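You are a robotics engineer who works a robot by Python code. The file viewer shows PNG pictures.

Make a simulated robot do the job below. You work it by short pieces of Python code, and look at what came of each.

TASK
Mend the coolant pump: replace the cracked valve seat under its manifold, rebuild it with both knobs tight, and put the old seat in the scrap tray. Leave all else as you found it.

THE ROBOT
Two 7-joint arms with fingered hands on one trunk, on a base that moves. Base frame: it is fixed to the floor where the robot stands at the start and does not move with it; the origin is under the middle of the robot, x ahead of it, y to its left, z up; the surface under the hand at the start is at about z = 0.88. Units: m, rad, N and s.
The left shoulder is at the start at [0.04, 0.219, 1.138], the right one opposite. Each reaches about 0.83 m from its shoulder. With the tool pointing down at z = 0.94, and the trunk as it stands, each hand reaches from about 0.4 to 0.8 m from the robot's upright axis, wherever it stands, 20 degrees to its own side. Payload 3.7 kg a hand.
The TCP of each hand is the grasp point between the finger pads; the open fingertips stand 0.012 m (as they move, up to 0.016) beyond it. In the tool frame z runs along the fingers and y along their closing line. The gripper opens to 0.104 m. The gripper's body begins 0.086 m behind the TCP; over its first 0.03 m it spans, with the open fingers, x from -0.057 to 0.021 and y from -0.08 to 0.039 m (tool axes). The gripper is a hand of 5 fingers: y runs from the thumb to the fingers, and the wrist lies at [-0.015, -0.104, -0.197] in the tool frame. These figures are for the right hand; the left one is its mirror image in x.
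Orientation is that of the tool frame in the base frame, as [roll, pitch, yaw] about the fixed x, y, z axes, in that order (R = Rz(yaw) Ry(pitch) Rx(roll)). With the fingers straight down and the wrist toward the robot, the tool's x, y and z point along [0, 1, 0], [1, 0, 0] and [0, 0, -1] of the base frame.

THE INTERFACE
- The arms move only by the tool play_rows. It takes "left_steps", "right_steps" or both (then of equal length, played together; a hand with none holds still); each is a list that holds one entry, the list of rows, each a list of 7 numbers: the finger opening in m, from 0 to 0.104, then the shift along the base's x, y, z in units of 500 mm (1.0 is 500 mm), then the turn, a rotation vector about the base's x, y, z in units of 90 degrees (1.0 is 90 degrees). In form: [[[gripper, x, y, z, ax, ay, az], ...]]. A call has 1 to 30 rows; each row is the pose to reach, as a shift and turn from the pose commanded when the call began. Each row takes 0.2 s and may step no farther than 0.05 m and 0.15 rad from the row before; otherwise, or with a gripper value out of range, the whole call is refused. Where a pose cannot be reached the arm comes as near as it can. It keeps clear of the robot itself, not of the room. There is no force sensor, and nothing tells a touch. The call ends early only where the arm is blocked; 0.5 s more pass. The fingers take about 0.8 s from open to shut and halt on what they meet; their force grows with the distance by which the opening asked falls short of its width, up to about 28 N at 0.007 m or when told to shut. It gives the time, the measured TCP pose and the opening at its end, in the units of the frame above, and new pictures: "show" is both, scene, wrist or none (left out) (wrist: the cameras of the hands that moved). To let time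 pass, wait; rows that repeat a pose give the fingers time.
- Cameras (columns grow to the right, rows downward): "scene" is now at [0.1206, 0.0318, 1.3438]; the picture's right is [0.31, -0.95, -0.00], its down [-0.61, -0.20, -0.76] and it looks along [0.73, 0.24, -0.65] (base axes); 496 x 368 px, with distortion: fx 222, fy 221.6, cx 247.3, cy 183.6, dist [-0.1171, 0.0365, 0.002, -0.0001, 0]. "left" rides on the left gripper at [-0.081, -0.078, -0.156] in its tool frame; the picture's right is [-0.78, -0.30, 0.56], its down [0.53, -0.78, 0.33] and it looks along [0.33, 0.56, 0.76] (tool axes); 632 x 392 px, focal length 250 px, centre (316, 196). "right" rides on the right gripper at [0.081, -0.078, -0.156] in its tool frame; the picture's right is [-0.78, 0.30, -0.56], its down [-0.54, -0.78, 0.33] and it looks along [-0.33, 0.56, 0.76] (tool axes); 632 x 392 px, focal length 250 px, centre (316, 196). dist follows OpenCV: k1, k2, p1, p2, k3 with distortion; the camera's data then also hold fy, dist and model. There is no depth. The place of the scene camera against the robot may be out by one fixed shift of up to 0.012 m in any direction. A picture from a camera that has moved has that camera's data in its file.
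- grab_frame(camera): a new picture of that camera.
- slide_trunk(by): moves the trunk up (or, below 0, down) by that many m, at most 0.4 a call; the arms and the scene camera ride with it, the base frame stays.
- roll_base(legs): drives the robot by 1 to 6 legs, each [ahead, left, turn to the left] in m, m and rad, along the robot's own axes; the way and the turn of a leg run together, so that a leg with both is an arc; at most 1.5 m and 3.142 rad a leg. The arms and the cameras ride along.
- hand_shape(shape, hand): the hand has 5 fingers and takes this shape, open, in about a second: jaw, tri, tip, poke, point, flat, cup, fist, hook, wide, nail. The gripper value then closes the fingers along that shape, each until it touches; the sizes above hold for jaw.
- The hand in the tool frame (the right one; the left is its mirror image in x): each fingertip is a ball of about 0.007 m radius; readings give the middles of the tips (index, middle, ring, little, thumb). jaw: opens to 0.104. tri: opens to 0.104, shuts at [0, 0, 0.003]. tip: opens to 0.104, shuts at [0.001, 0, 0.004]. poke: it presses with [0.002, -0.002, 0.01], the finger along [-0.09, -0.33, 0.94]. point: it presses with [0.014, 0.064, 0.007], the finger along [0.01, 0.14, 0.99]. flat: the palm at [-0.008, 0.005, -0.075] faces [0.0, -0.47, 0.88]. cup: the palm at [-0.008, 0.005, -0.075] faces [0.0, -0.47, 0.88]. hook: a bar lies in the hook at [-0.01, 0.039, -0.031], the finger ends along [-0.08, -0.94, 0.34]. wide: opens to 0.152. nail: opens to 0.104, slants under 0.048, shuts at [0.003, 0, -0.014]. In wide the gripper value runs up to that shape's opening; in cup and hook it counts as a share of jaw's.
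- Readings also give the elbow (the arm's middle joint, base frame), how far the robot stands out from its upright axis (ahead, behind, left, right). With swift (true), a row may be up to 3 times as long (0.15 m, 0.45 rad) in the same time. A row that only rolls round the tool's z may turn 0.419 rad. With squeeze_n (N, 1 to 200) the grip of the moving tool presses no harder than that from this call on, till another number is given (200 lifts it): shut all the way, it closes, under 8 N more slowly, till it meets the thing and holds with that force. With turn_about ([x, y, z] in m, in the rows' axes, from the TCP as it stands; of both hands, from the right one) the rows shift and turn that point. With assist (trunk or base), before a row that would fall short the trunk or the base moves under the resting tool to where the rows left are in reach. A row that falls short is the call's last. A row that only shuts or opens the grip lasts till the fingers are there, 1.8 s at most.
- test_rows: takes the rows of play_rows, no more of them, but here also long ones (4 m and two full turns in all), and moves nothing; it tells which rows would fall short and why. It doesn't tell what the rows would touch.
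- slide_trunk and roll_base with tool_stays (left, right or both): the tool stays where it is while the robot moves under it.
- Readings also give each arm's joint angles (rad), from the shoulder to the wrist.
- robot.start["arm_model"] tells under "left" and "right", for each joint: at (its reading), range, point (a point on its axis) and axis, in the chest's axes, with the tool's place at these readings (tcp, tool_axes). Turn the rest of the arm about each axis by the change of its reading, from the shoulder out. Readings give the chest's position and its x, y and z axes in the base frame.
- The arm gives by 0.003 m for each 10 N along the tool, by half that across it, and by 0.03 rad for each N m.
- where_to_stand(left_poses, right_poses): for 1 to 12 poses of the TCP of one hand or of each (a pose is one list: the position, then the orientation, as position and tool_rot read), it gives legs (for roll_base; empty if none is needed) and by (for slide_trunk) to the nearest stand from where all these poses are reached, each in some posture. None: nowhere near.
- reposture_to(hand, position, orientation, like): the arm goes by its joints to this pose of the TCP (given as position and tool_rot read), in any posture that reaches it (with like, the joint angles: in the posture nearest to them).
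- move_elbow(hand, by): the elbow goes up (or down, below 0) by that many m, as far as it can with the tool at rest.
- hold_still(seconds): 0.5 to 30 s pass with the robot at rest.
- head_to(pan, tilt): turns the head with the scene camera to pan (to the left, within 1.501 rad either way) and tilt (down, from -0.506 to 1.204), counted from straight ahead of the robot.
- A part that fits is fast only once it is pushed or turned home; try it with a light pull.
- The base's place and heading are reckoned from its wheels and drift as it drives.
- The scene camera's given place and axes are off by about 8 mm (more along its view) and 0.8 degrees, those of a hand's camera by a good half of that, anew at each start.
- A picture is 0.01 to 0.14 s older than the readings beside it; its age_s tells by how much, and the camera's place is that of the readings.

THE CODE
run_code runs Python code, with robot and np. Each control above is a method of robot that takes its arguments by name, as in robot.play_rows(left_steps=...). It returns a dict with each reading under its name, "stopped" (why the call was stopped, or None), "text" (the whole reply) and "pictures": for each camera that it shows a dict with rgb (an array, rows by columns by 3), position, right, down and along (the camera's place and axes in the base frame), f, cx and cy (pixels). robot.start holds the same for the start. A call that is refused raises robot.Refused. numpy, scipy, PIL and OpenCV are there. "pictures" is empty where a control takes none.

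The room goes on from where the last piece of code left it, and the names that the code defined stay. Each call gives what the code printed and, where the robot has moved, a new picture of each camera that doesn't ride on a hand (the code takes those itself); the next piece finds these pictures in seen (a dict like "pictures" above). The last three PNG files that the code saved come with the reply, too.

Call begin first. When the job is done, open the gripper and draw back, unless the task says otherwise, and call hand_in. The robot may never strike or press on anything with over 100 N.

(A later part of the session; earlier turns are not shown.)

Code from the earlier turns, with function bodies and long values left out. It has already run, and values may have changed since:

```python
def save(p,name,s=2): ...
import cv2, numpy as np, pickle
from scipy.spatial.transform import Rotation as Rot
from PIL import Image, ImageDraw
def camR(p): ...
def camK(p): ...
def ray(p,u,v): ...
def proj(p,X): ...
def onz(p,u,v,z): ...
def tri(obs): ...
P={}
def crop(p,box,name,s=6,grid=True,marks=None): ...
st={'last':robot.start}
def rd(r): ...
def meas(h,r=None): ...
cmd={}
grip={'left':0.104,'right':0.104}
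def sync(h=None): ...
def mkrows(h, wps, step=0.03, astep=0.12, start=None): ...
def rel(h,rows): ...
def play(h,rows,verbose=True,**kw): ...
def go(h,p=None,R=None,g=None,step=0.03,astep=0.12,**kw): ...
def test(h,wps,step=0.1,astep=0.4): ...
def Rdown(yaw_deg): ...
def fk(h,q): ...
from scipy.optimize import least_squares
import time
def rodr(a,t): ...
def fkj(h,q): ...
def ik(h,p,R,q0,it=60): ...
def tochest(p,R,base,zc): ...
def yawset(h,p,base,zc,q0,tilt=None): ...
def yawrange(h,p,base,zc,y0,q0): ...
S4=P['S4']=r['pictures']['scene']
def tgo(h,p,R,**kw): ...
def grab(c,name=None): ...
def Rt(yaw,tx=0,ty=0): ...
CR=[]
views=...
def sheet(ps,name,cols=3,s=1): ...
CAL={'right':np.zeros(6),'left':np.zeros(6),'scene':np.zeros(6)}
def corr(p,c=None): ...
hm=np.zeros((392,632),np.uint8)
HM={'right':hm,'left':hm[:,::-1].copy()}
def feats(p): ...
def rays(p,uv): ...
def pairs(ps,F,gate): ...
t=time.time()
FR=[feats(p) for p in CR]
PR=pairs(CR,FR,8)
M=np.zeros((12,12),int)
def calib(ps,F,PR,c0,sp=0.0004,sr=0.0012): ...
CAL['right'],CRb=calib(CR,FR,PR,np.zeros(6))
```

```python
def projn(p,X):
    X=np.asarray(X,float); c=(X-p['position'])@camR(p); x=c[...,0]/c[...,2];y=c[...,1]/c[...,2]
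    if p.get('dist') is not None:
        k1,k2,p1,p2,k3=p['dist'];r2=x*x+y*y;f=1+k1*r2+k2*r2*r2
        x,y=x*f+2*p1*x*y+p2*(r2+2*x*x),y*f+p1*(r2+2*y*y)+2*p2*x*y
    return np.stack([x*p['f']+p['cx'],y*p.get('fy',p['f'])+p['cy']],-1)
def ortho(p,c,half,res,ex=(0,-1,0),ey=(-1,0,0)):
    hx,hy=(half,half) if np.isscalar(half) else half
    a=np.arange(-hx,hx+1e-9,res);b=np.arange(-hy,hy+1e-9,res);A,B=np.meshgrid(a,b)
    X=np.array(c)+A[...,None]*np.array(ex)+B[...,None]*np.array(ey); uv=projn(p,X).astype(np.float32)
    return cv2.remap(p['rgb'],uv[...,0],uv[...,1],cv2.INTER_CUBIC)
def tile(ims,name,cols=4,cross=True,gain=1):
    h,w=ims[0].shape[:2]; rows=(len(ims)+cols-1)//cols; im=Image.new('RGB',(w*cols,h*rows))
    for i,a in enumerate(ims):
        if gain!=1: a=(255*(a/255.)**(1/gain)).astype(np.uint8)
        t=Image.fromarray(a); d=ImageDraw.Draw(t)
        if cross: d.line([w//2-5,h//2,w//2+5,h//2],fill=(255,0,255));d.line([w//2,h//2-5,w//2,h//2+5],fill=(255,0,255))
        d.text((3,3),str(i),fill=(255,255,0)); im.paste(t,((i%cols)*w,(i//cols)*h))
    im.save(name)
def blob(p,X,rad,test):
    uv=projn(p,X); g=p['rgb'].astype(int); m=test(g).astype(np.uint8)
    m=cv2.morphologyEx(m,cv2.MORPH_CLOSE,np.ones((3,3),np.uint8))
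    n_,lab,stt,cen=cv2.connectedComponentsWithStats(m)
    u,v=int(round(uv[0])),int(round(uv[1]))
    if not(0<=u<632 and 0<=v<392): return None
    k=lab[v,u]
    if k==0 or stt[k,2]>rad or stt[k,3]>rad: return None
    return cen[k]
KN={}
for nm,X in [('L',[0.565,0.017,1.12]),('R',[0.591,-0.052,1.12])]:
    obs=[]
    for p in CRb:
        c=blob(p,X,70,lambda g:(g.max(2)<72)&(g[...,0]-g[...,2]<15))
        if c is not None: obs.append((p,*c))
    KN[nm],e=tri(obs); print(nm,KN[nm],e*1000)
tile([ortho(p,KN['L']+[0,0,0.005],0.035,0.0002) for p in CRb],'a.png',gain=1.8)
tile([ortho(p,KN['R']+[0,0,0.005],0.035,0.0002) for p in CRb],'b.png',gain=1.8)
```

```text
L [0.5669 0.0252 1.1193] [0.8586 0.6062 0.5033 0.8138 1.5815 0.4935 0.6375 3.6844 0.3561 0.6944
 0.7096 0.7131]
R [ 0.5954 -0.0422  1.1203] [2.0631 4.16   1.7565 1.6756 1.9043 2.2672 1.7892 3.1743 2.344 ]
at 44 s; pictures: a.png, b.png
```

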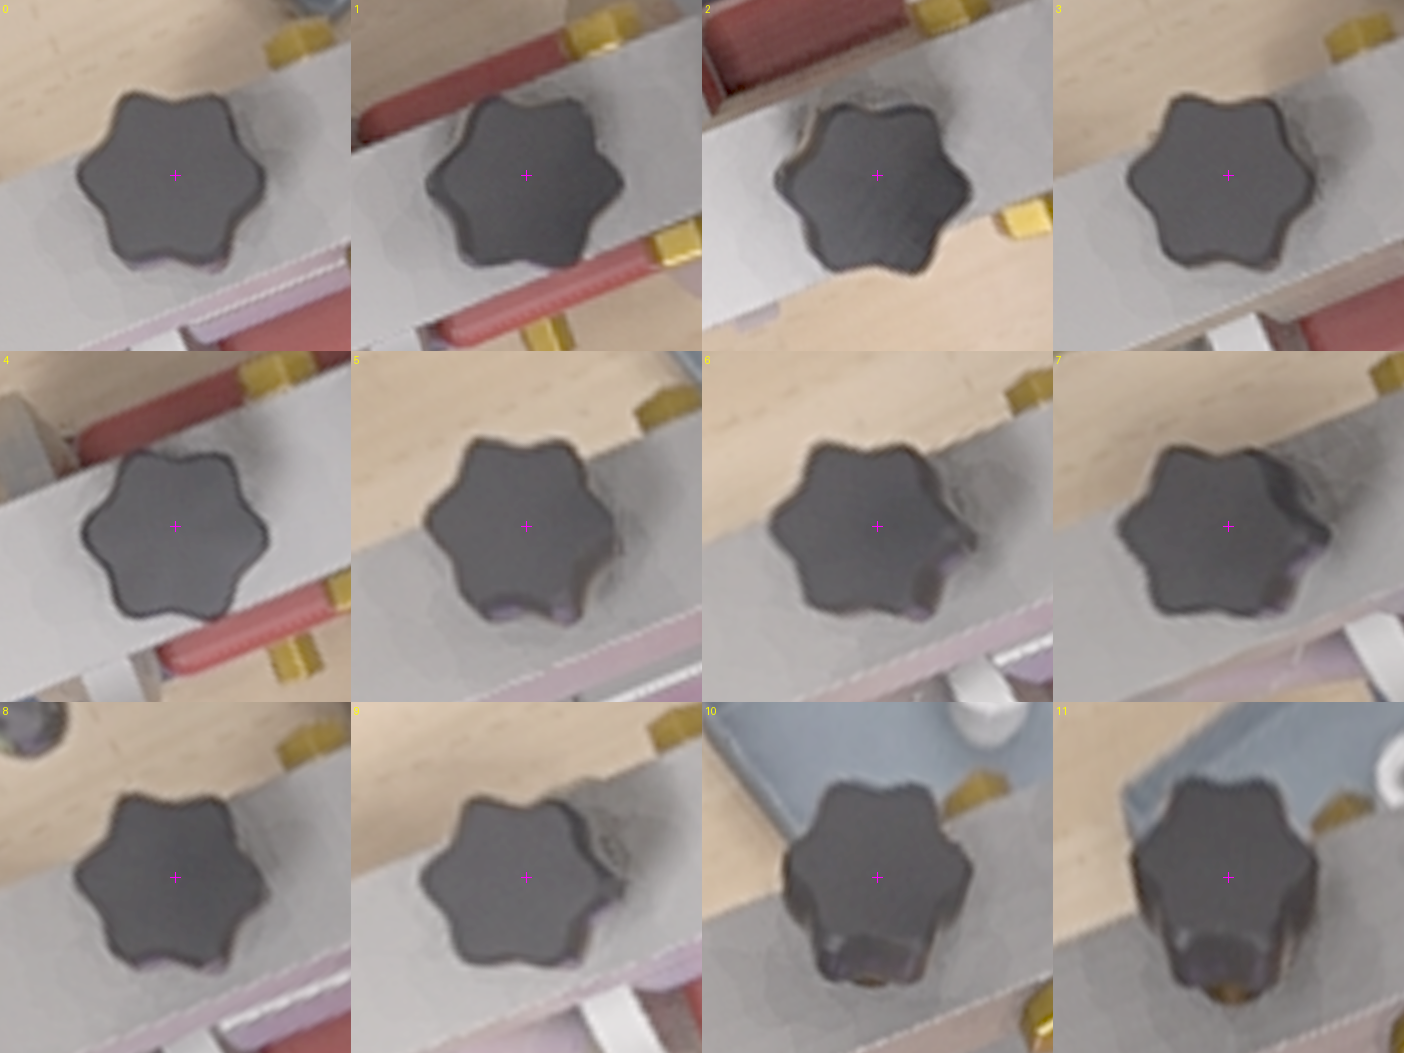

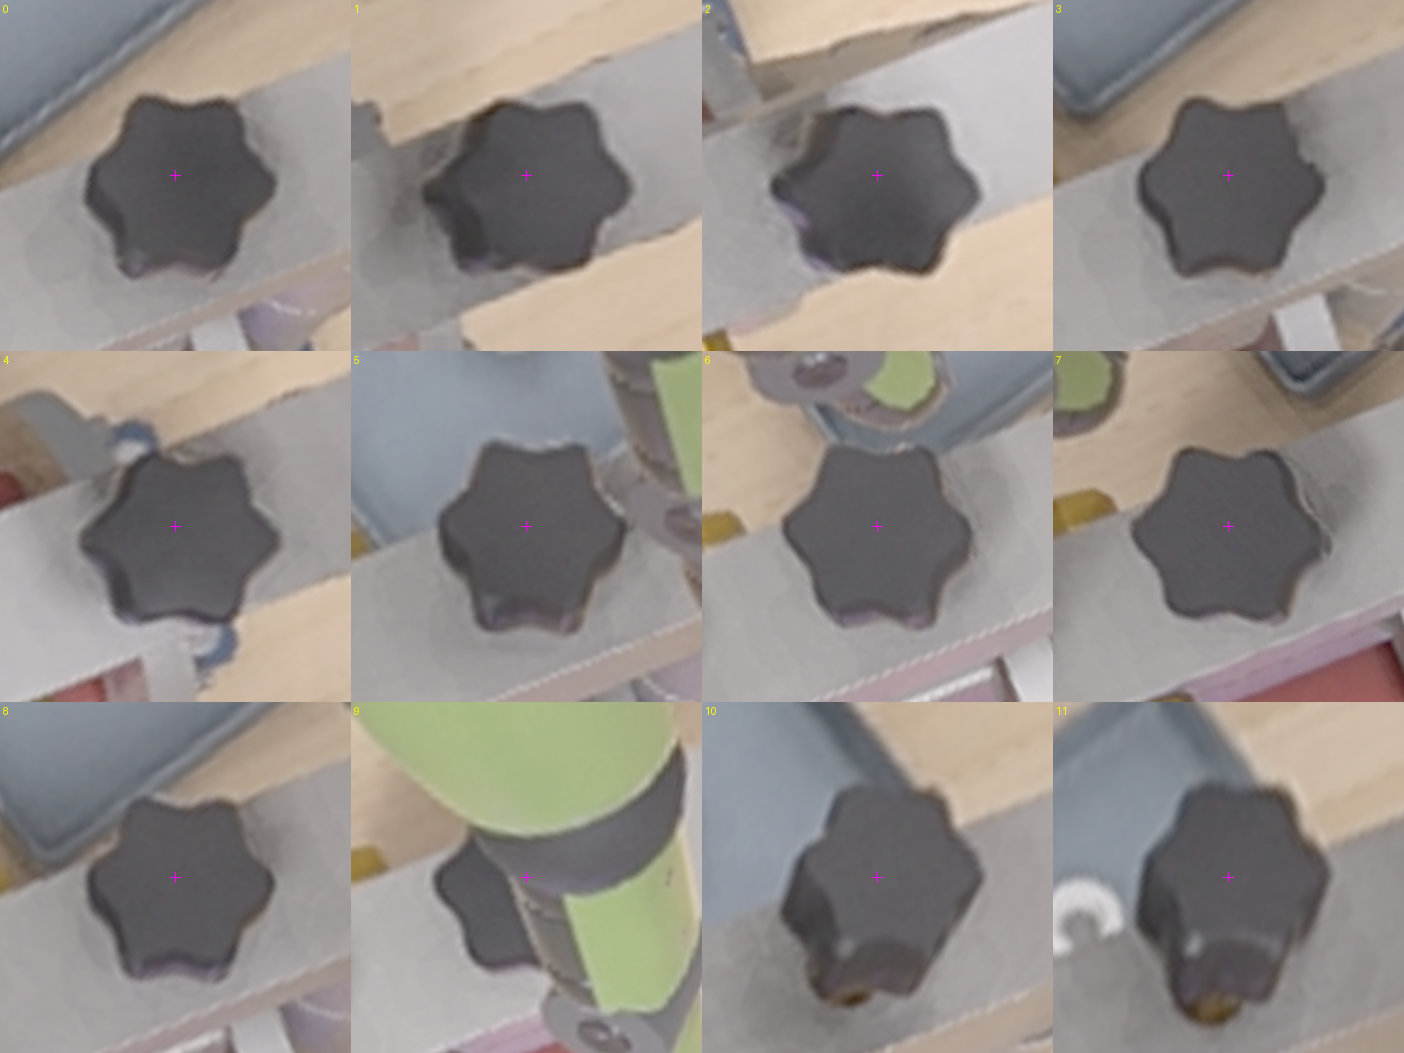

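```python
from scipy.ndimage import map_coordinates
def raysd(p,uv):
    if p.get('dist') is not None:
        xy=cv2.undistortPointsIter(np.array(uv,float)[:,None,:],camK(p),np.array(p['dist'],float),None,None,(3,50,1e-9))[:,0]
        d=np.c_[xy,np.ones(len(xy))]@camR(p).T; return d/np.linalg.norm(d,axis=1)[:,None]
    return rays(p,uv)
def darkcontour(p,X,rad=0.03,thr=80,S=4):
    uv=projn(p,X); dist=np.linalg.norm(np.array(X)-p['position']); w=int(rad/dist*p['f']*1.8)
    x0,y0=max(0,int(uv[0])-w),max(0,int(uv[1])-w); g=p['rgb'][y0:int(uv[1])+w,x0:int(uv[0])+w].astype(np.float32).max(2)
    g=cv2.resize(g,None,fx=S,fy=S,interpolation=cv2.INTER_CUBIC); m=(g<thr).astype(np.uint8)
    cs,_=cv2.findContours(m,cv2.RETR_EXTERNAL,cv2.CHAIN_APPROX_NONE)
    pts=np.vstack([c[:,0,:] for c in cs if len(c)>60]).astype(float)[::3]
    return (pts+.5)/S-.5+[x0,y0]
def star_res(o,d,x):
    cx,cy,zt,zb,ph,r0,am=x; zs=np.linspace(zb,zt,9)[None,:]
    t=(zs-o[:,2:3])/d[:,2:3]; X=o[:,0:1]+t*d[:,0:1]-cx;Y=o[:,1:2]+t*d[:,1:2]-cy
    return (np.hypot(X,Y)-(r0+am*np.cos(6*(np.arctan2(Y,X)-ph)))).min(1)
def fitknob(ps,x0,free=(0,1,2,3,4,5,6),thr=80,gate=0.004):
    O=[];D=[]
    for p in ps:
        uv=darkcontour(p,[x0[0],x0[1],(x0[2]+x0[3])/2],thr=thr); d=raysd(p,uv); O.append(np.tile(p['position'],(len(d),1)));D.append(d)
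    O=np.vstack(O);D=np.vstack(D); x=np.array(x0,float); free=list(free)
    k=np.abs(star_res(O,D,x))<gate; O=O[k];D=D[k]
    def f(y):
        x[free]=y; return star_res(O,D,x)*1000
    for fs in (1.0,0.4):
        s=least_squares(f,x[free].copy(),loss='cauchy',f_scale=fs,x_scale=np.array([1e-3]*4+[0.05,1e-3,1e-3])[free]); x[free]=s.x
    e=f(s.x); return x,np.median(np.abs(e)),len(e)
KM={}
for nm in 'LR':
    KM[nm],e,n_=fitknob(CRb,[*KN[nm][:2],1.127,1.115,np.pi/6,0.017,0.0015]); print(nm,KM[nm],e,n_)
    print('  raw',*fitknob([corr(p) for p in CR],KM[nm]))
d=KM['L'][:2]-KM['R'][:2]; print(np.linalg.norm(d),np.degrees(np.arctan2(d[1],d[0]))-90)
C0=(KM['L'][:2]+KM['R'][:2])/2; ang=np.arctan2(d[1],d[0])-np.pi/2
U=np.array([np.cos(ang),np.sin(ang),0]);V=np.array([-np.sin(ang),np.cos(ang),0])
tile([ortho(CRb[i],[*C0,1.102],(0.135,0.04),0.0004,-V,-U) for i in [0,1,2,3,4,5,8,10,11,7]],'a.png',cols=2)
tile([ortho(CRb[i],np.r_[C0,1.02]-0.0*U,(0.15,0.15),0.0005,-V,(0,0,-1)) for i in [10,11]]+[ortho(S4,np.r_[C0,1.02]-0.0*U,(0.15,0.15),0.0005,-V,(0,0,-1))],'b.png',cols=3)
```

```text
L [0.5653 0.0257 1.1288 1.1195 0.488  0.0169 0.0018] 0.4267097886960607 1773
  raw [0.5655 0.0256 1.1284 1.1184 0.4831 0.017  0.0017] 0.5659790534395942 1638
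R [ 0.5934 -0.0429  1.1284  1.1186  0.4924  0.017   0.0018] 0.4577099086964104 1668
  raw [ 0.5932 -0.043   1.1286  1.1182  0.4819  0.0169  0.0017] 0.6560438164065381 1610
0.07408168142697781 22.304857158663424
at 44 s; pictures: a.png, b.png
```

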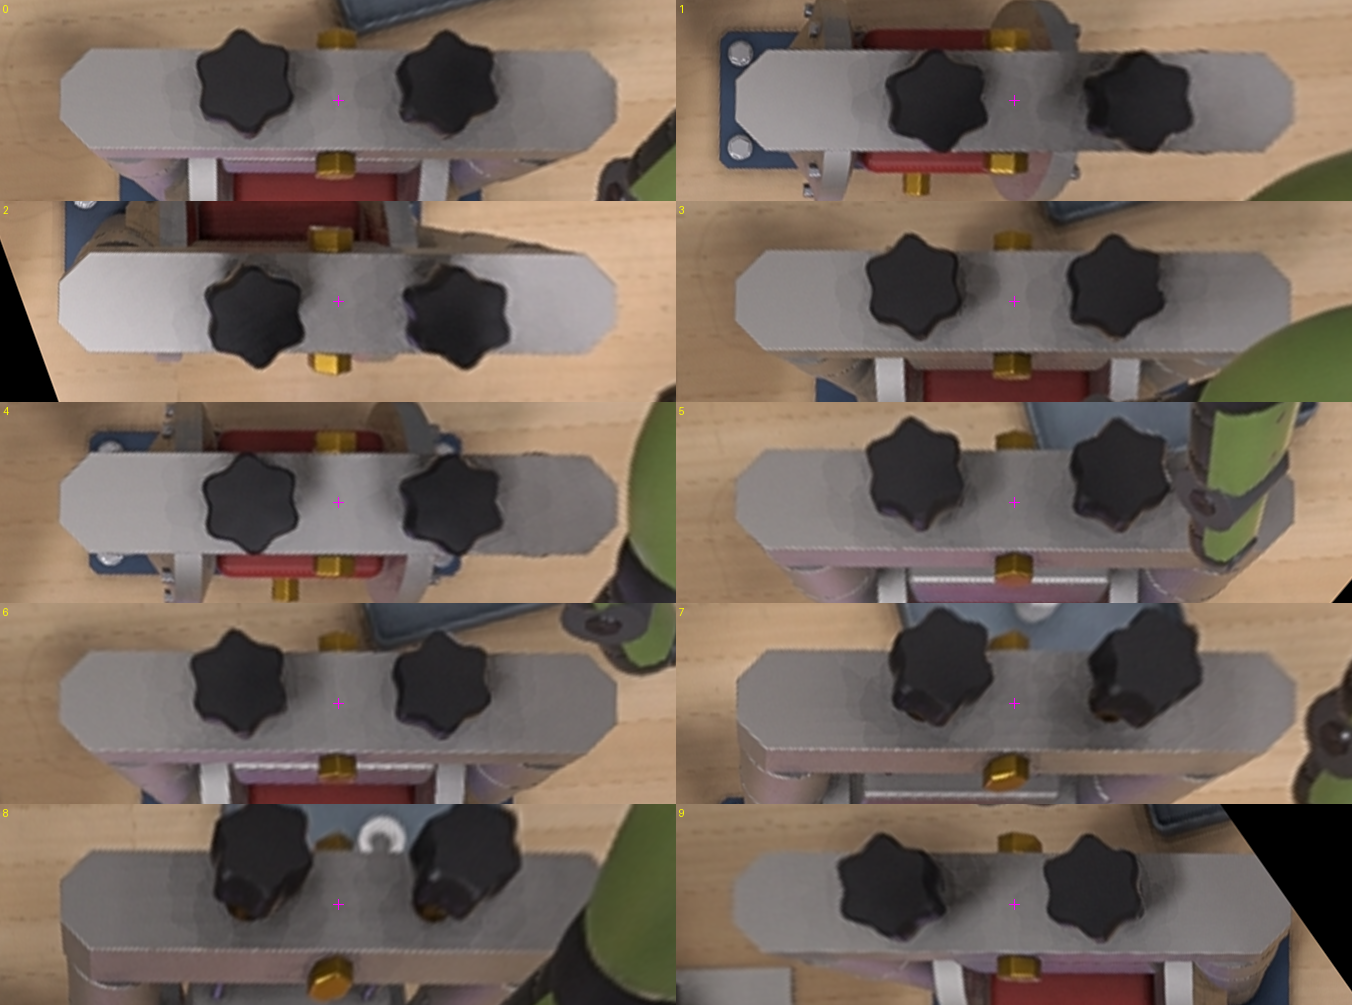

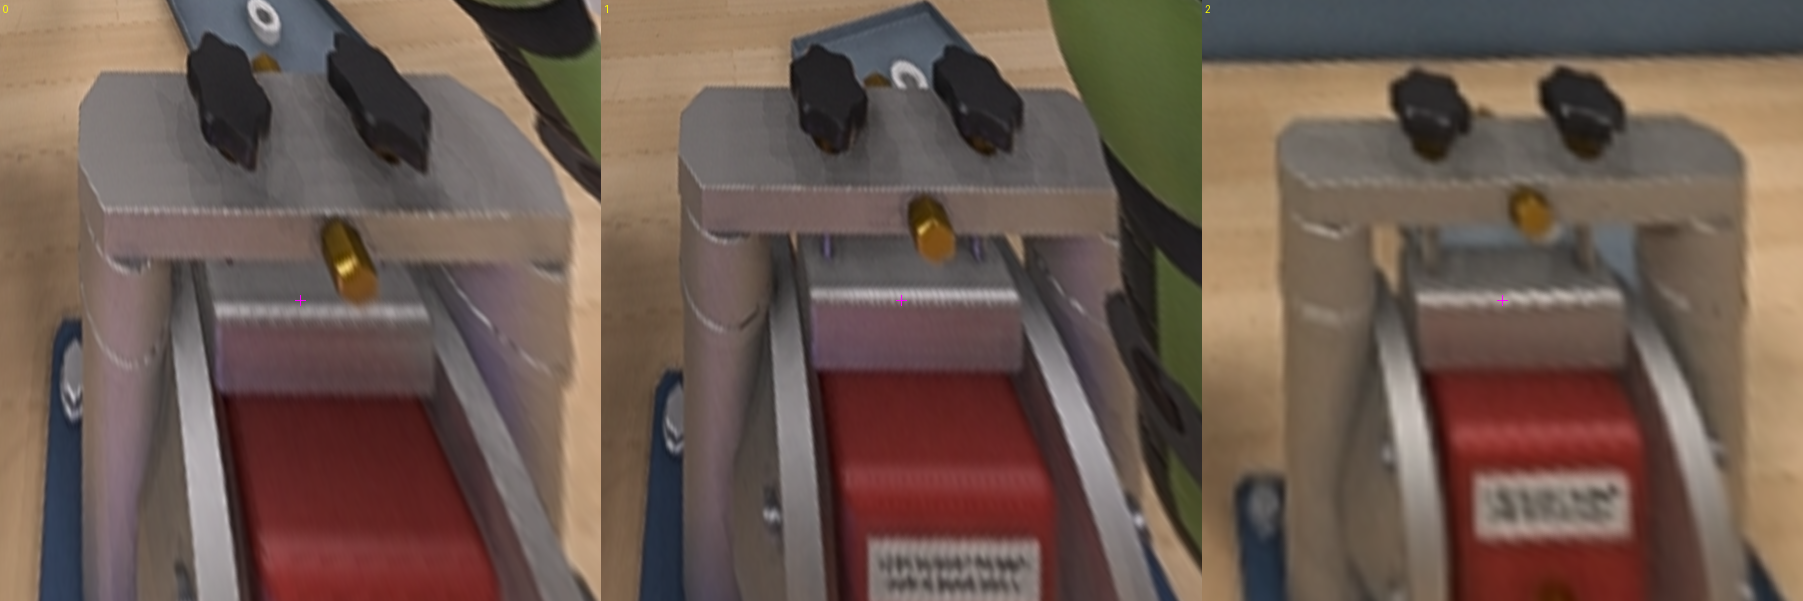

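```python
go('right',[0.50,-0.10,1.24],Rdown(60))
FT={}
ims=[]
for sh in ['jaw','tri','tip','nail']:
    r=rd(robot.hand_shape(shape=sh,hand='right')); grip['right']=0.104; print(sh, r['right_finger_gap'])
    for g in [0.07,0.05,0.04,0.03,0.02,0.0]:
        r=go('right',g=g,verbose=False); FT[sh,g]=np.array(r['right_fingertips']); print('  ',g,r['right_finger_gap'],(FT[sh,g]*1000).round(1).tolist())
        if g==0.03: ims.append((grab('right'),grab('scene')))
sheet([a for a,b in ims],'a.png',2)
tile([np.array(crop(b,(200,20,400,200),None,3,False)) for a,b in ims],'b.png',2,False)
```

```text
right pos [ 0.5002 -0.1005  1.2402] err mm [ 0.2 -0.5  0.2] rot err [ 0.     -0.0012  0.002 ] gap 0.1036 t 46.1
jaw 0.1036
   0.07 0.0706 [[5.5, 41.9, 3.8], [-11.0, 43.4, 4.1], [-27.0, 43.0, -0.3], [-42.8, 44.3, -13.2], [0.0, -42.8, 2.5]]
   0.05 0.0478 [[6.6, 31.0, 4.3], [-10.4, 31.6, 3.9], [-26.7, 32.6, 0.0], [-41.6, 35.3, -12.5], [-0.5, -32.6, 2.9]]
   0.04 0.0393 [[6.3, 24.2, 3.7], [-11.6, 27.9, 2.8], [-26.8, 27.7, -0.1], [-43.2, 29.9, -11.7], [0.8, -22.8, 1.9]]
   0.03 0.0277 [[5.4, 19.6, 4.1], [-11.0, 22.1, 3.9], [-27.6, 22.9, 0.1], [-41.7, 23.7, -11.4], [-0.5, -20.6, 2.8]]
   0.02 0.0182 [[5.6, 15.5, 3.8], [-10.7, 16.9, 3.9], [-26.8, 17.9, 0.3], [-41.9, 19.7, -11.8], [0.0, -17.9, 2.7]]
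   0.0 0.0001 [[7.0, 6.0, 4.0], [-11.2, 2.3, 2.8], [-26.6, 2.9, 0.2], [-42.4, 6.2, -12.4], [-0.4, 1.4, 0.9]]
tri 0.0961
   0.07 0.0693 [[8.3, 42.1, 4.5], [-8.5, 42.2, 4.0], [-25.5, -7.5, -55.0], [-35.6, -8.1, -61.5], [0.1, -42.3, 3.7]]
   0.05 0.0496 [[9.1, 32.2, 4.3], [-9.5, 32.2, 4.3], [-25.5, -7.5, -55.0], [-36.8, -8.0, -60.7], [-0.1, -32.5, 3.1]]
   0.04 0.0386 [[9.5, 25.1, 4.0], [-10.0, 24.7, 2.6], [-24.6, -6.7, -56.7], [-34.7, -8.1, -61.3], [-0.3, -23.8, 2.3]]
   0.03 0.0249 [[7.5, 18.1, 3.3], [-9.1, 20.3, 3.3], [-24.6, -6.7, -56.7], [-36.1, -8.7, -62.8], [0.3, -16.4, 1.6]]
   0.02 0.0185 [[8.5, 17.1, 3.9], [-9.7, 17.5, 4.2], [-24.3, -6.8, -54.8], [-36.5, -8.0, -60.5], [0.4, -17.3, 3.3]]
   0.0 0.0002 [[7.9, 2.9, 4.4], [-10.4, 2.1, 2.2], [-25.2, -6.5, -56.8], [-36.2, -8.1, -63.1], [-0.9, -2.7, 1.8]]
tip 0.0974
   0.07 0.0724 [[-0.2, 42.2, 4.4], [-8.9, -4.2, -47.2], [-25.4, -7.3, -55.3], [-37.0, -8.6, -61.4], [0.2, -41.5, 3.0]]
   0.05 0.0488 [[-0.2, 31.2, 4.7], [-8.9, -4.2, -47.2], [-25.4, -7.3, -55.3], [-36.3, -8.7, -61.0], [-0.3, -31.4, 3.4]]
   0.04 0.0369 [[-0.5, 26.9, 4.0], [-8.9, -4.2, -47.2], [-25.4, -7.3, -55.3], [-36.6, -8.1, -62.3], [-0.3, -28.0, 3.1]]
   0.03 0.0266 [[-0.5, 22.0, 4.2], [-8.9, -4.2, -47.2], [-25.4, -7.3, -55.3], [-35.1, -8.6, -60.4], [-0.3, -22.4, 2.8]]
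   0.02 0.0179 [[0.0, 17.2, 3.7], [-8.9, -4.2, -47.2], [-25.4, -7.3, -55.3], [-35.5, -8.3, -62.4], [0.3, -17.9, 3.4]]
   0.0 0.0 [[2.8, 0.8, 3.9], [-9.0, -4.0, -48.5], [-25.3, -6.9, -57.5], [-36.0, -8.1, -61.9], [-1.3, -7.6, 3.1]]
nail 0.0934
   0.07 0.0705 [[0.0, 42.3, 2.8], [-9.3, -3.8, -47.1], [-24.9, -7.2, -55.5], [-36.4, -7.3, -61.4], [-1.7, -43.4, 2.1]]
   0.05 0.0396 [[1.1, 23.9, -12.4], [-9.3, -3.6, -49.3], [-25.5, -7.1, -57.6], [-35.8, -7.4, -64.4], [1.0, -25.0, -12.7]]
   0.04 0.0404 [[0.7, 26.6, -14.8], [-9.1, -4.2, -46.5], [-24.6, -7.7, -54.8], [-35.6, -7.8, -62.1], [1.3, -28.0, -15.3]]
   0.03 0.0301 [[2.1, 22.4, -13.5], [-9.1, -4.2, -46.5], [-25.5, -7.8, -56.1], [-35.6, -7.8, -62.1], [2.1, -22.0, -14.2]]
   0.02 0.0206 [[3.5, 17.9, -13.9], [-9.1, -4.2, -46.5], [-25.0, -6.7, -55.8], [-36.8, -9.2, -62.4], [1.8, -17.6, -14.7]]
   0.0 0.0002 [[4.3, 5.5, -13.0], [-9.1, -4.2, -46.5], [-24.5, -6.8, -56.2], [-35.8, -8.4, -61.5], [2.0, -8.1, -14.8]]
at 77 s; pictures: scene, a.png, b.png
```

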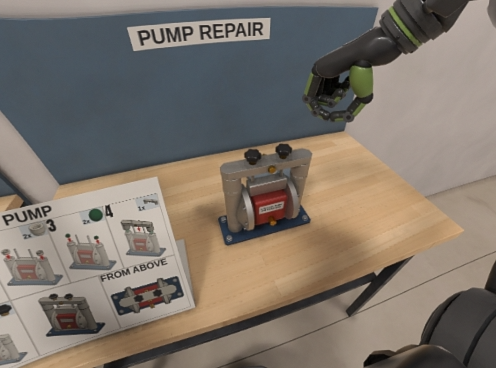

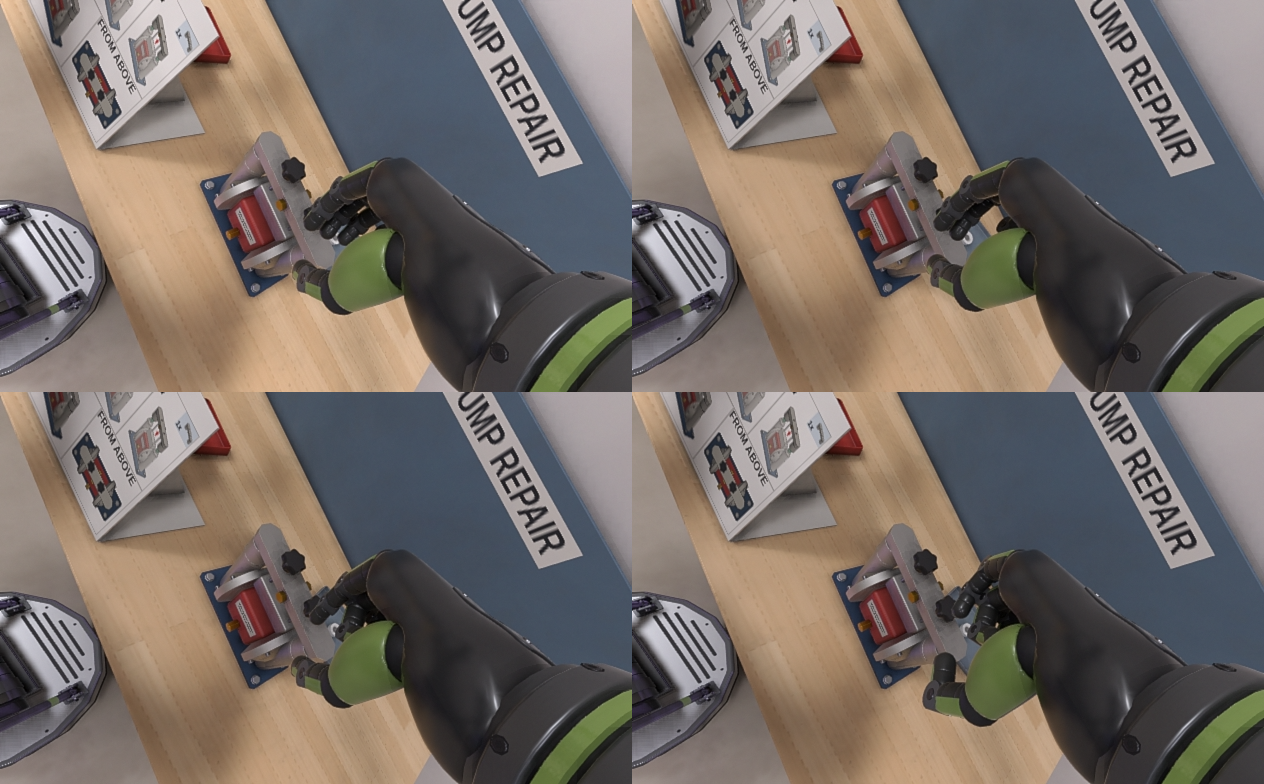

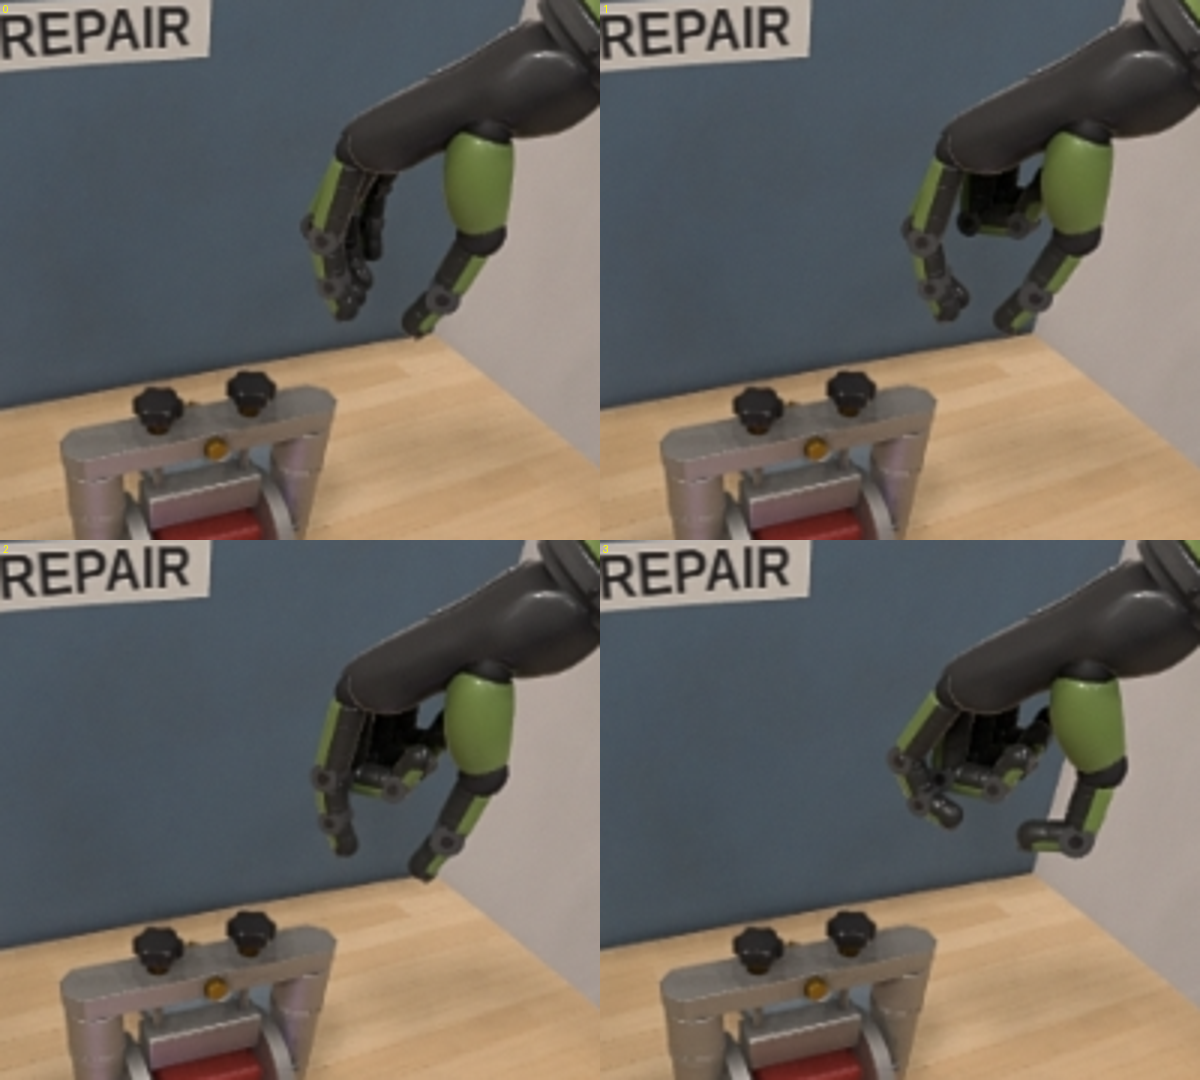

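```python
r=rd(robot.hand_shape(shape='tri',hand='right')); grip['right']=0.104
kR=np.r_[KM['R'][:2],1.1265];kL=np.r_[KM['L'][:2],1.1265]
for k in (kR,kL):
    for ys in ([-2,58,118,178],[-62,-2,58,118]):
        print(ys,test('right',[(k,Rdown(y),None) for y in ys])[:330].split('\n')[0])
go('right',kR+[0,0,0.09],Rdown(58),g=0.052)
go('right',kR+[0,0,0.035],Rdown(-2))
for i in range(3):
    r=rd(robot.hold_still(seconds=0.5)); print(r['right_position'],r['right_tool_rot'],r['right_finger_gap'])
p=grab('right'); pc=corr(p)
print(fitknob([pc],KM['R'],free=(0,1,4)))
def tips_world(h='right',r=None):
    r=r or st['last']; p,R=meas(h,r); return p+R.apply(np.array(r[h+'_fingertips']))
crop(pc,(200,150,420,370),'a.png',5,marks=projn(pc,tips_world()))
```

```text
[-2, 58, 118, 178] every row is in reach
[-62, -2, 58, 118] every row is in reach
[-2, 58, 118, 178] every row is in reach
[-62, -2, 58, 118] every row is in reach
right pos [ 0.5937 -0.0412  1.2175] err mm [0.276  1.6812 1.    ] rot err [-0.0053  0.0021  0.0029] gap 0.0511 t 79.4
right pos [ 0.5945 -0.0419  1.1612] err mm [ 1.076   0.9812 -0.3   ] rot err [-0.0029  0.0027 -0.0029] gap 0.0515 t 81.9
[0.5945, -0.0416, 1.1614] [-3.139, 0.003, 1.533] 0.0515
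[0.5945, -0.0417, 1.1614] [-3.139, 0.003, 1.533] 0.0515
[0.5945, -0.0417, 1.1614] [-3.139, 0.003, 1.533] 0.0515
(array([ 0.5917, -0.0422,  1.1284,  1.1186,  0.4794,  0.017 ,  0.0018]), np.float64(0.3253677123373246), 178)
at 83 s; pictures: scene, a.png
```

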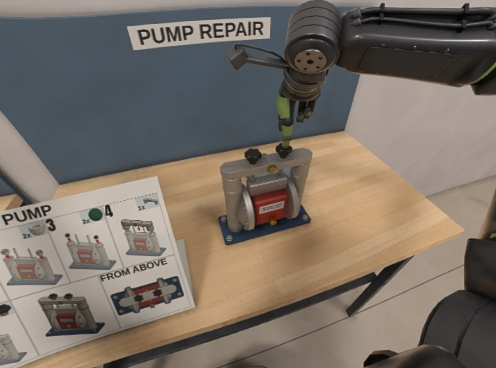

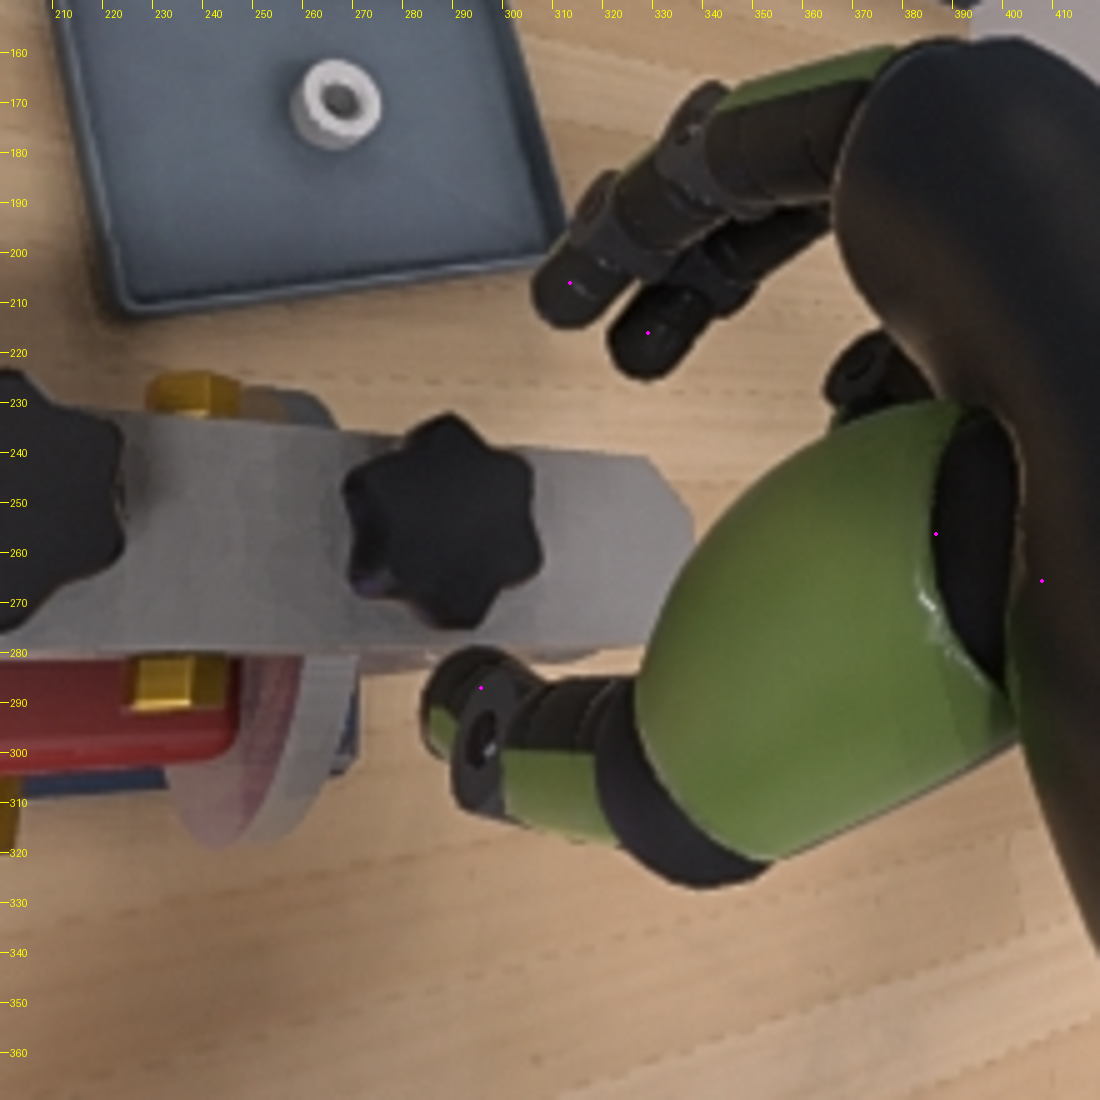

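```python
NR=[p]
for y in [-62,-2,58,118,178,118,58]:
    go('right',kR+[0,0,0.035],Rdown(y),astep=0.14); NR.append(grab('right')); print('   ',st['last']['right_joint angles'],st['last']['right_elbow'])
    print('   ',fitknob([corr(NR[-1])],KM['R'],free=(0,1,4))[0][[0,1,4]])
tile([np.array(crop(corr(q),(240,180,360,310),None,4,False,marks=projn(corr(q),tips_world('right',q['rd'])))) for q in NR],'a.png',4,False,1.5)
```

```text
right pos [ 0.5943 -0.0423  1.1619] err mm [0.876  0.5812 0.4   ] rot err [-0.0023  0.0056 -0.0017] gap 0.0515 t 85.9
    [2.349, 0.648, -2.182, 1.672, 1.723, -1.934, 2.361] [0.4458, -0.2438, 1.3835]
    [ 0.5915 -0.0426  0.4856]
right pos [ 0.5946 -0.0419  1.1618] err mm [1.176  0.9812 0.3   ] rot err [-0.004   0.0007 -0.0009] gap 0.0515 t 88.2
    [2.445, 0.995, -2.112, 2.009, 1.417, -1.531, 1.475] [0.4306, -0.3392, 1.3434]
    [ 0.5929 -0.0424  0.4781]
right pos [ 0.5924 -0.042   1.1631] err mm [-1.024   0.8812  1.6   ] rot err [-0.0036  0.0011 -0.0051] gap 0.0515 t 90.9
    [2.354, 1.236, -2.005, 1.873, 1.796, -1.162, 0.164] [0.4164, -0.3904, 1.2906]
    [ 0.5931 -0.0424  0.4805]
right pos [ 0.5924 -0.0415  1.1635] err mm [-1.024   1.3812  2.    ] rot err [ 0.0015 -0.0015 -0.0001] gap 0.0515 t 93.1
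    [2.107, 1.047, -1.864, 1.398, 2.391, -1.517, -1.133] [0.4542, -0.334, 1.2919]
    [ 0.5937 -0.0416  0.4742]
right pos [ 0.5939 -0.0418  1.1621] err mm [0.476  1.0812 0.6   ] rot err [ 0.0018 -0.0047 -0.0003] gap 0.0515 t 95.3
    [2.18, 0.63, -2.278, 1.021, 2.63, -2.007, -2.239] [0.4686, -0.2213, 1.351]
    [ 0.5925 -0.0405  0.483 ]
right pos [ 0.5922 -0.0423  1.1623] err mm [-1.224   0.5812  0.8   ] rot err [ 0.0036  0.003  -0.0021] gap 0.0515 t 97.3
    [2.222, 1.025, -2.04, 1.4, 2.471, -1.473, -1.18] [0.4516, -0.3331, 1.3108]
    [ 0.5932 -0.0419  0.4705]
right pos [ 0.5939 -0.0419  1.1628] err mm [0.476  0.9812 1.3   ] rot err [-0.0002 -0.0034 -0.0061] gap 0.0515 t 99.4
    [2.485, 1.21, -2.162, 1.871, 1.84, -1.11, 0.147] [0.4128, -0.3899, 1.3013]
    [ 0.5941 -0.0418  0.4789]
at 99 s; pictures: scene, a.png
```

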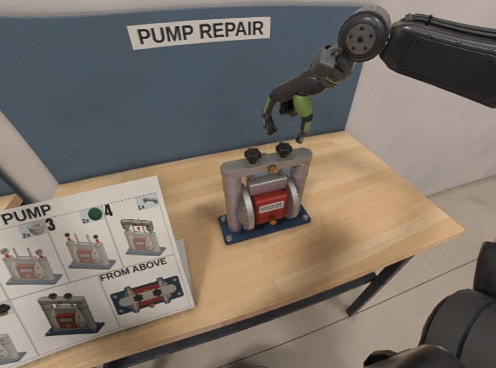

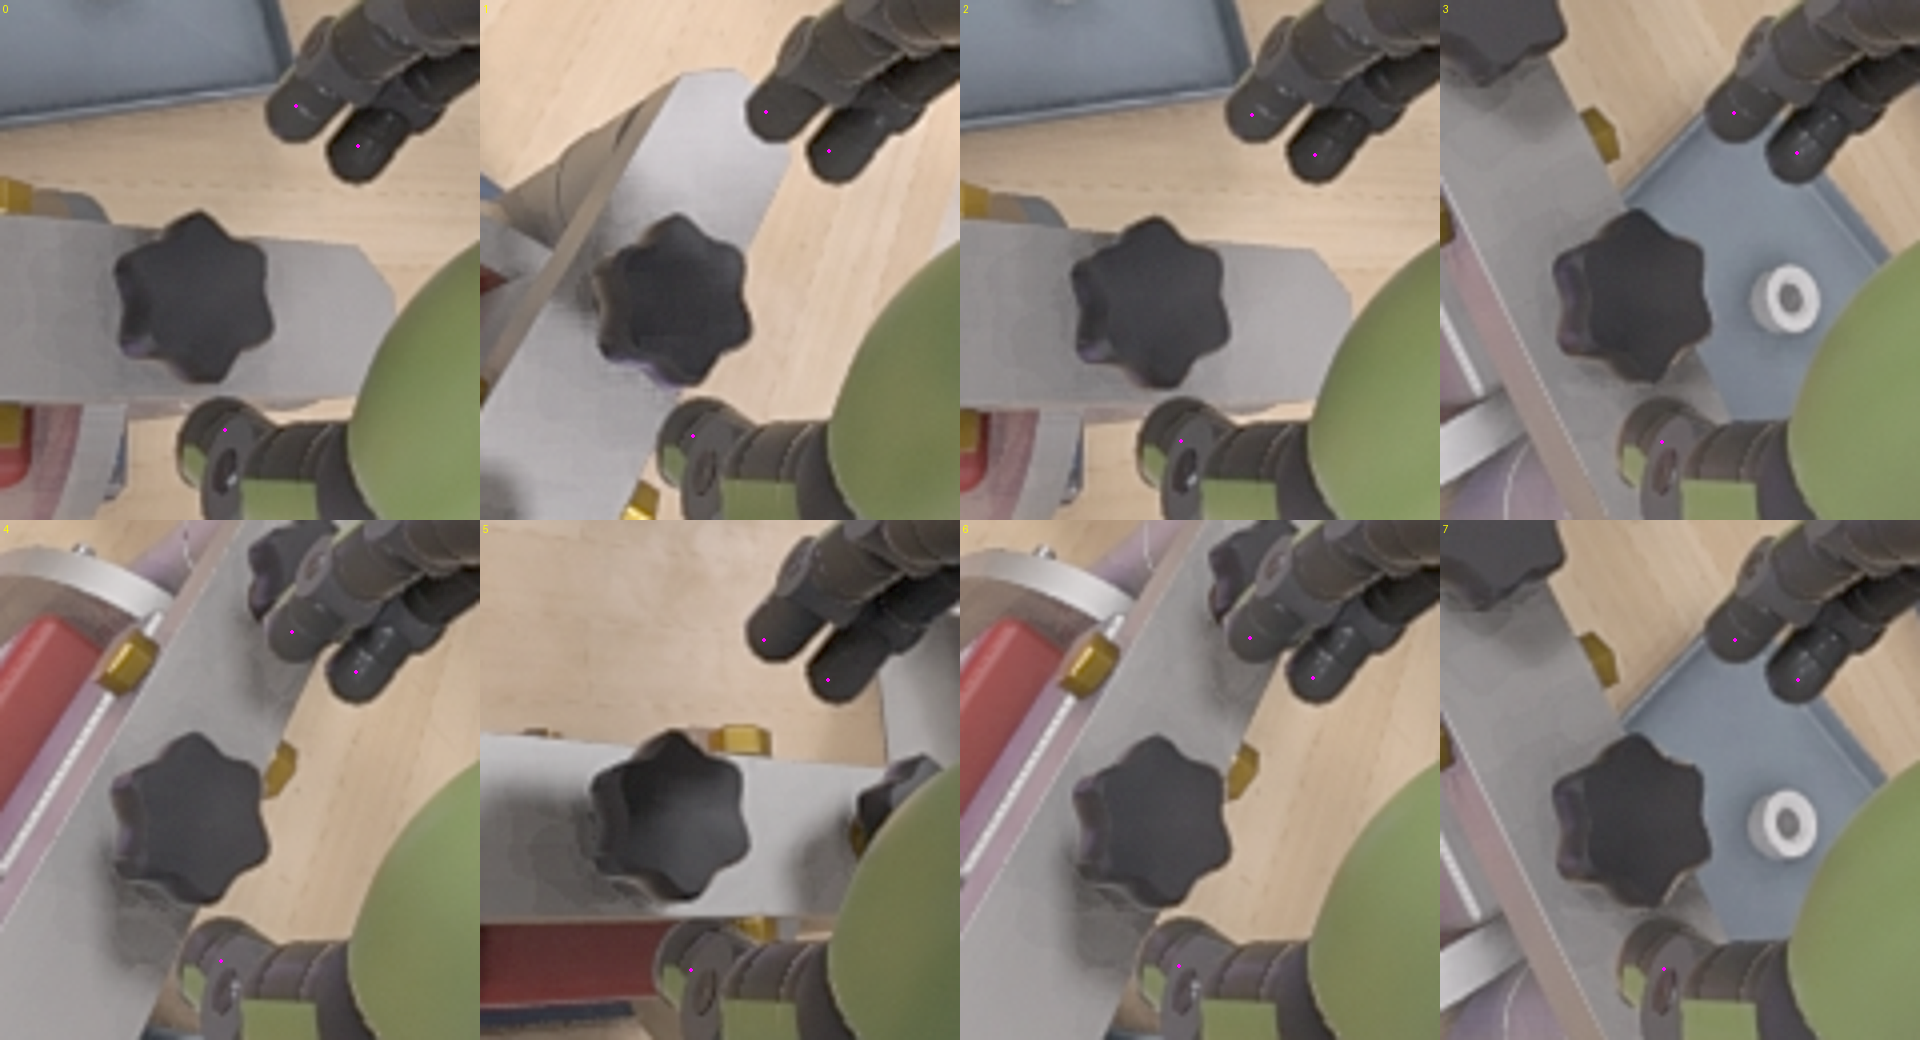

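```python
cmd['right']=(cmd['right'][0]+[0,0.0009,0.0008],cmd['right'][1])
kR=np.array([0.5930,-0.0422,1.1265]);kL=np.array([0.5650,0.0262,1.1265])
def tips(h='right'): 
    t=np.array(st['last'][h+'_fingertips'])*1000; return t[[0,1,4]].round(1).tolist()
def look(name='a.png',box=(230,170,400,330),s=6,h='right',gain=1.4):
    p=corr(grab(h)); im=crop(p,box,None,s); a=np.array(im); Image.fromarray((255*(a/255.)**(1/gain)).astype(np.uint8)).save(name); return p
go('right',kR+[0,0,0.035],Rdown(-2),astep=0.14)
go('right',kR,step=0.012)
look('a.png')
go('right',g=0.0); print(tips())
look('b.png')
```

```text
right pos [ 0.5923 -0.0422  1.161 ] err mm [-0.7  0.  -0.5] rot err [-0.0039  0.0027 -0.0049] gap 0.0515 t 101.3
right pos [ 0.5923 -0.042   1.1261] err mm [-0.7  0.2 -0.4] rot err [-0.0059  0.0038 -0.0009] gap 0.0515 t 102.4
right pos [ 0.5932 -0.0427  1.1256] err mm [ 0.2 -0.5 -0.9] rot err [-0.0059  0.0028 -0.0009] gap 0.0232 t 104.3
[[10.0, 20.3, 3.8], [-9.9, 20.0, 3.5], [0.3, -20.0, 2.8]]
at 104 s; pictures: scene, a.png, b.png
```

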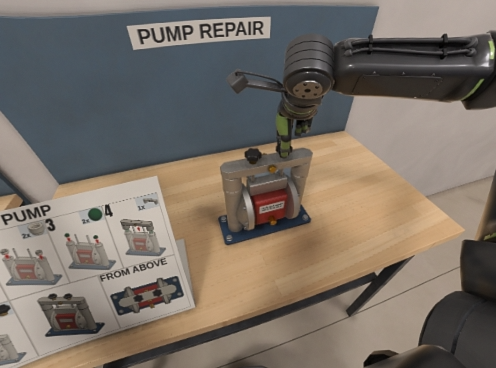

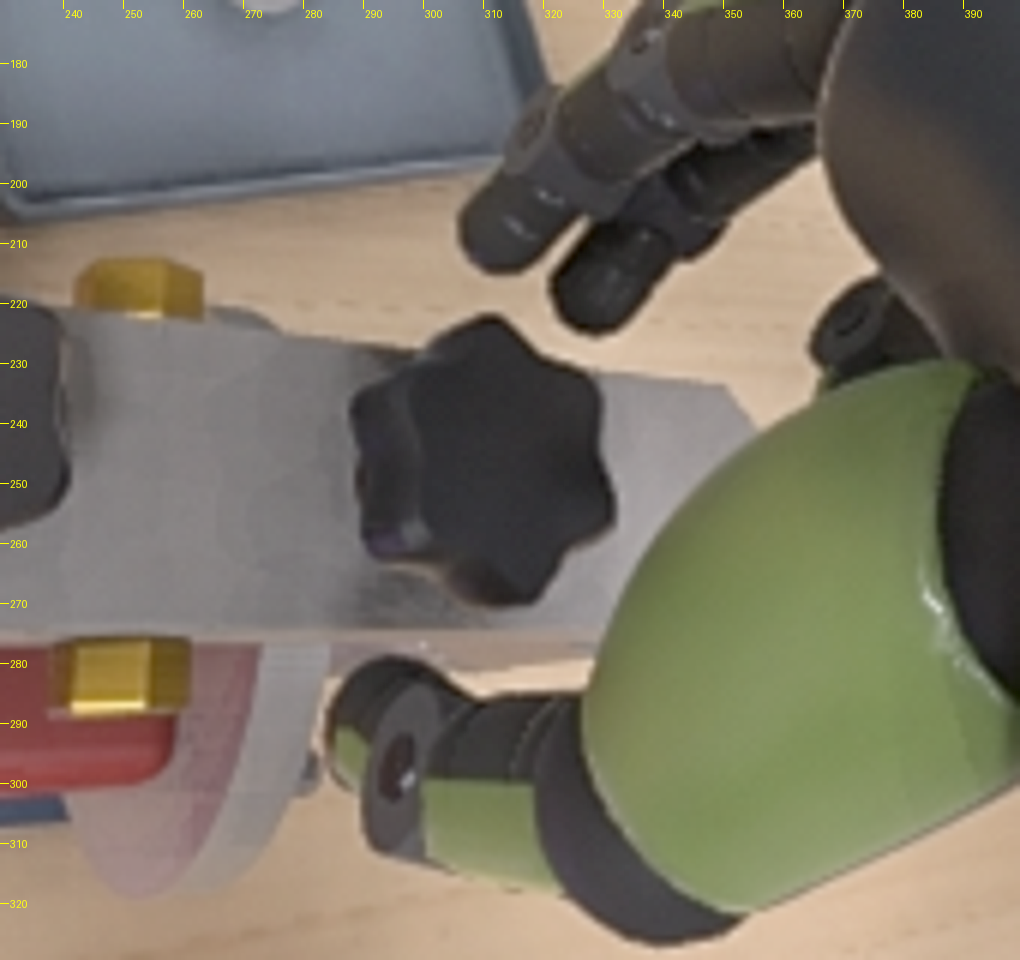

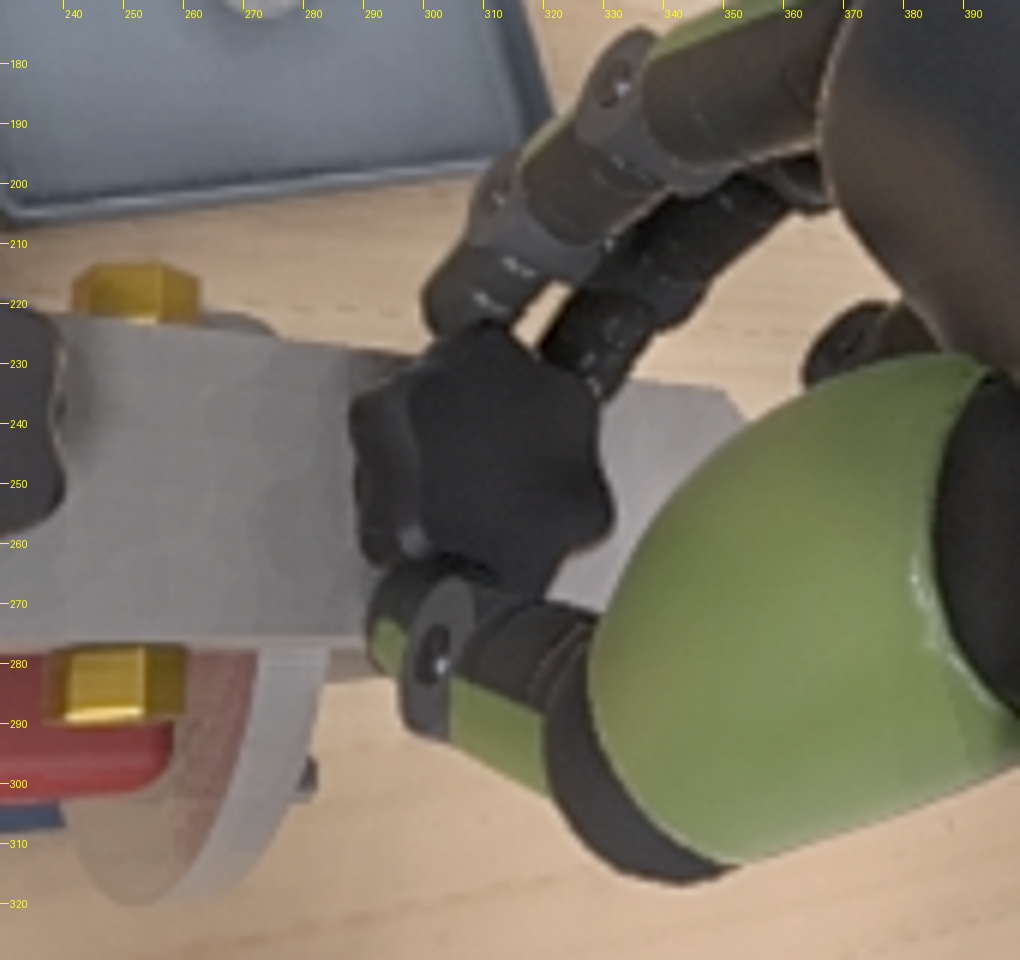

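```python
go('right',R=Rdown(13),astep=0.07); print(tips()); look('a.png')
go('right',R=Rdown(28),astep=0.07); print(tips()); look('b.png')
```

```text
right pos [ 0.5934 -0.0429  1.1257] err mm [ 0.4 -0.7 -0.8] rot err [-0.0017 -0.0061 -0.0007] gap 0.0228 t 105.5
[[10.0, 20.3, 3.8], [-9.9, 20.0, 3.5], [0.8, -21.3, 2.8]]
right pos [ 0.5934 -0.0425  1.1257] err mm [ 0.4 -0.3 -0.8] rot err [-0.0036 -0.006  -0.0035] gap 0.0235 t 106.7
[[7.9, 19.4, 4.6], [-8.9, 20.2, 3.9], [-0.4, -20.3, 2.9]]
at 107 s; pictures: scene, a.png, b.png
```

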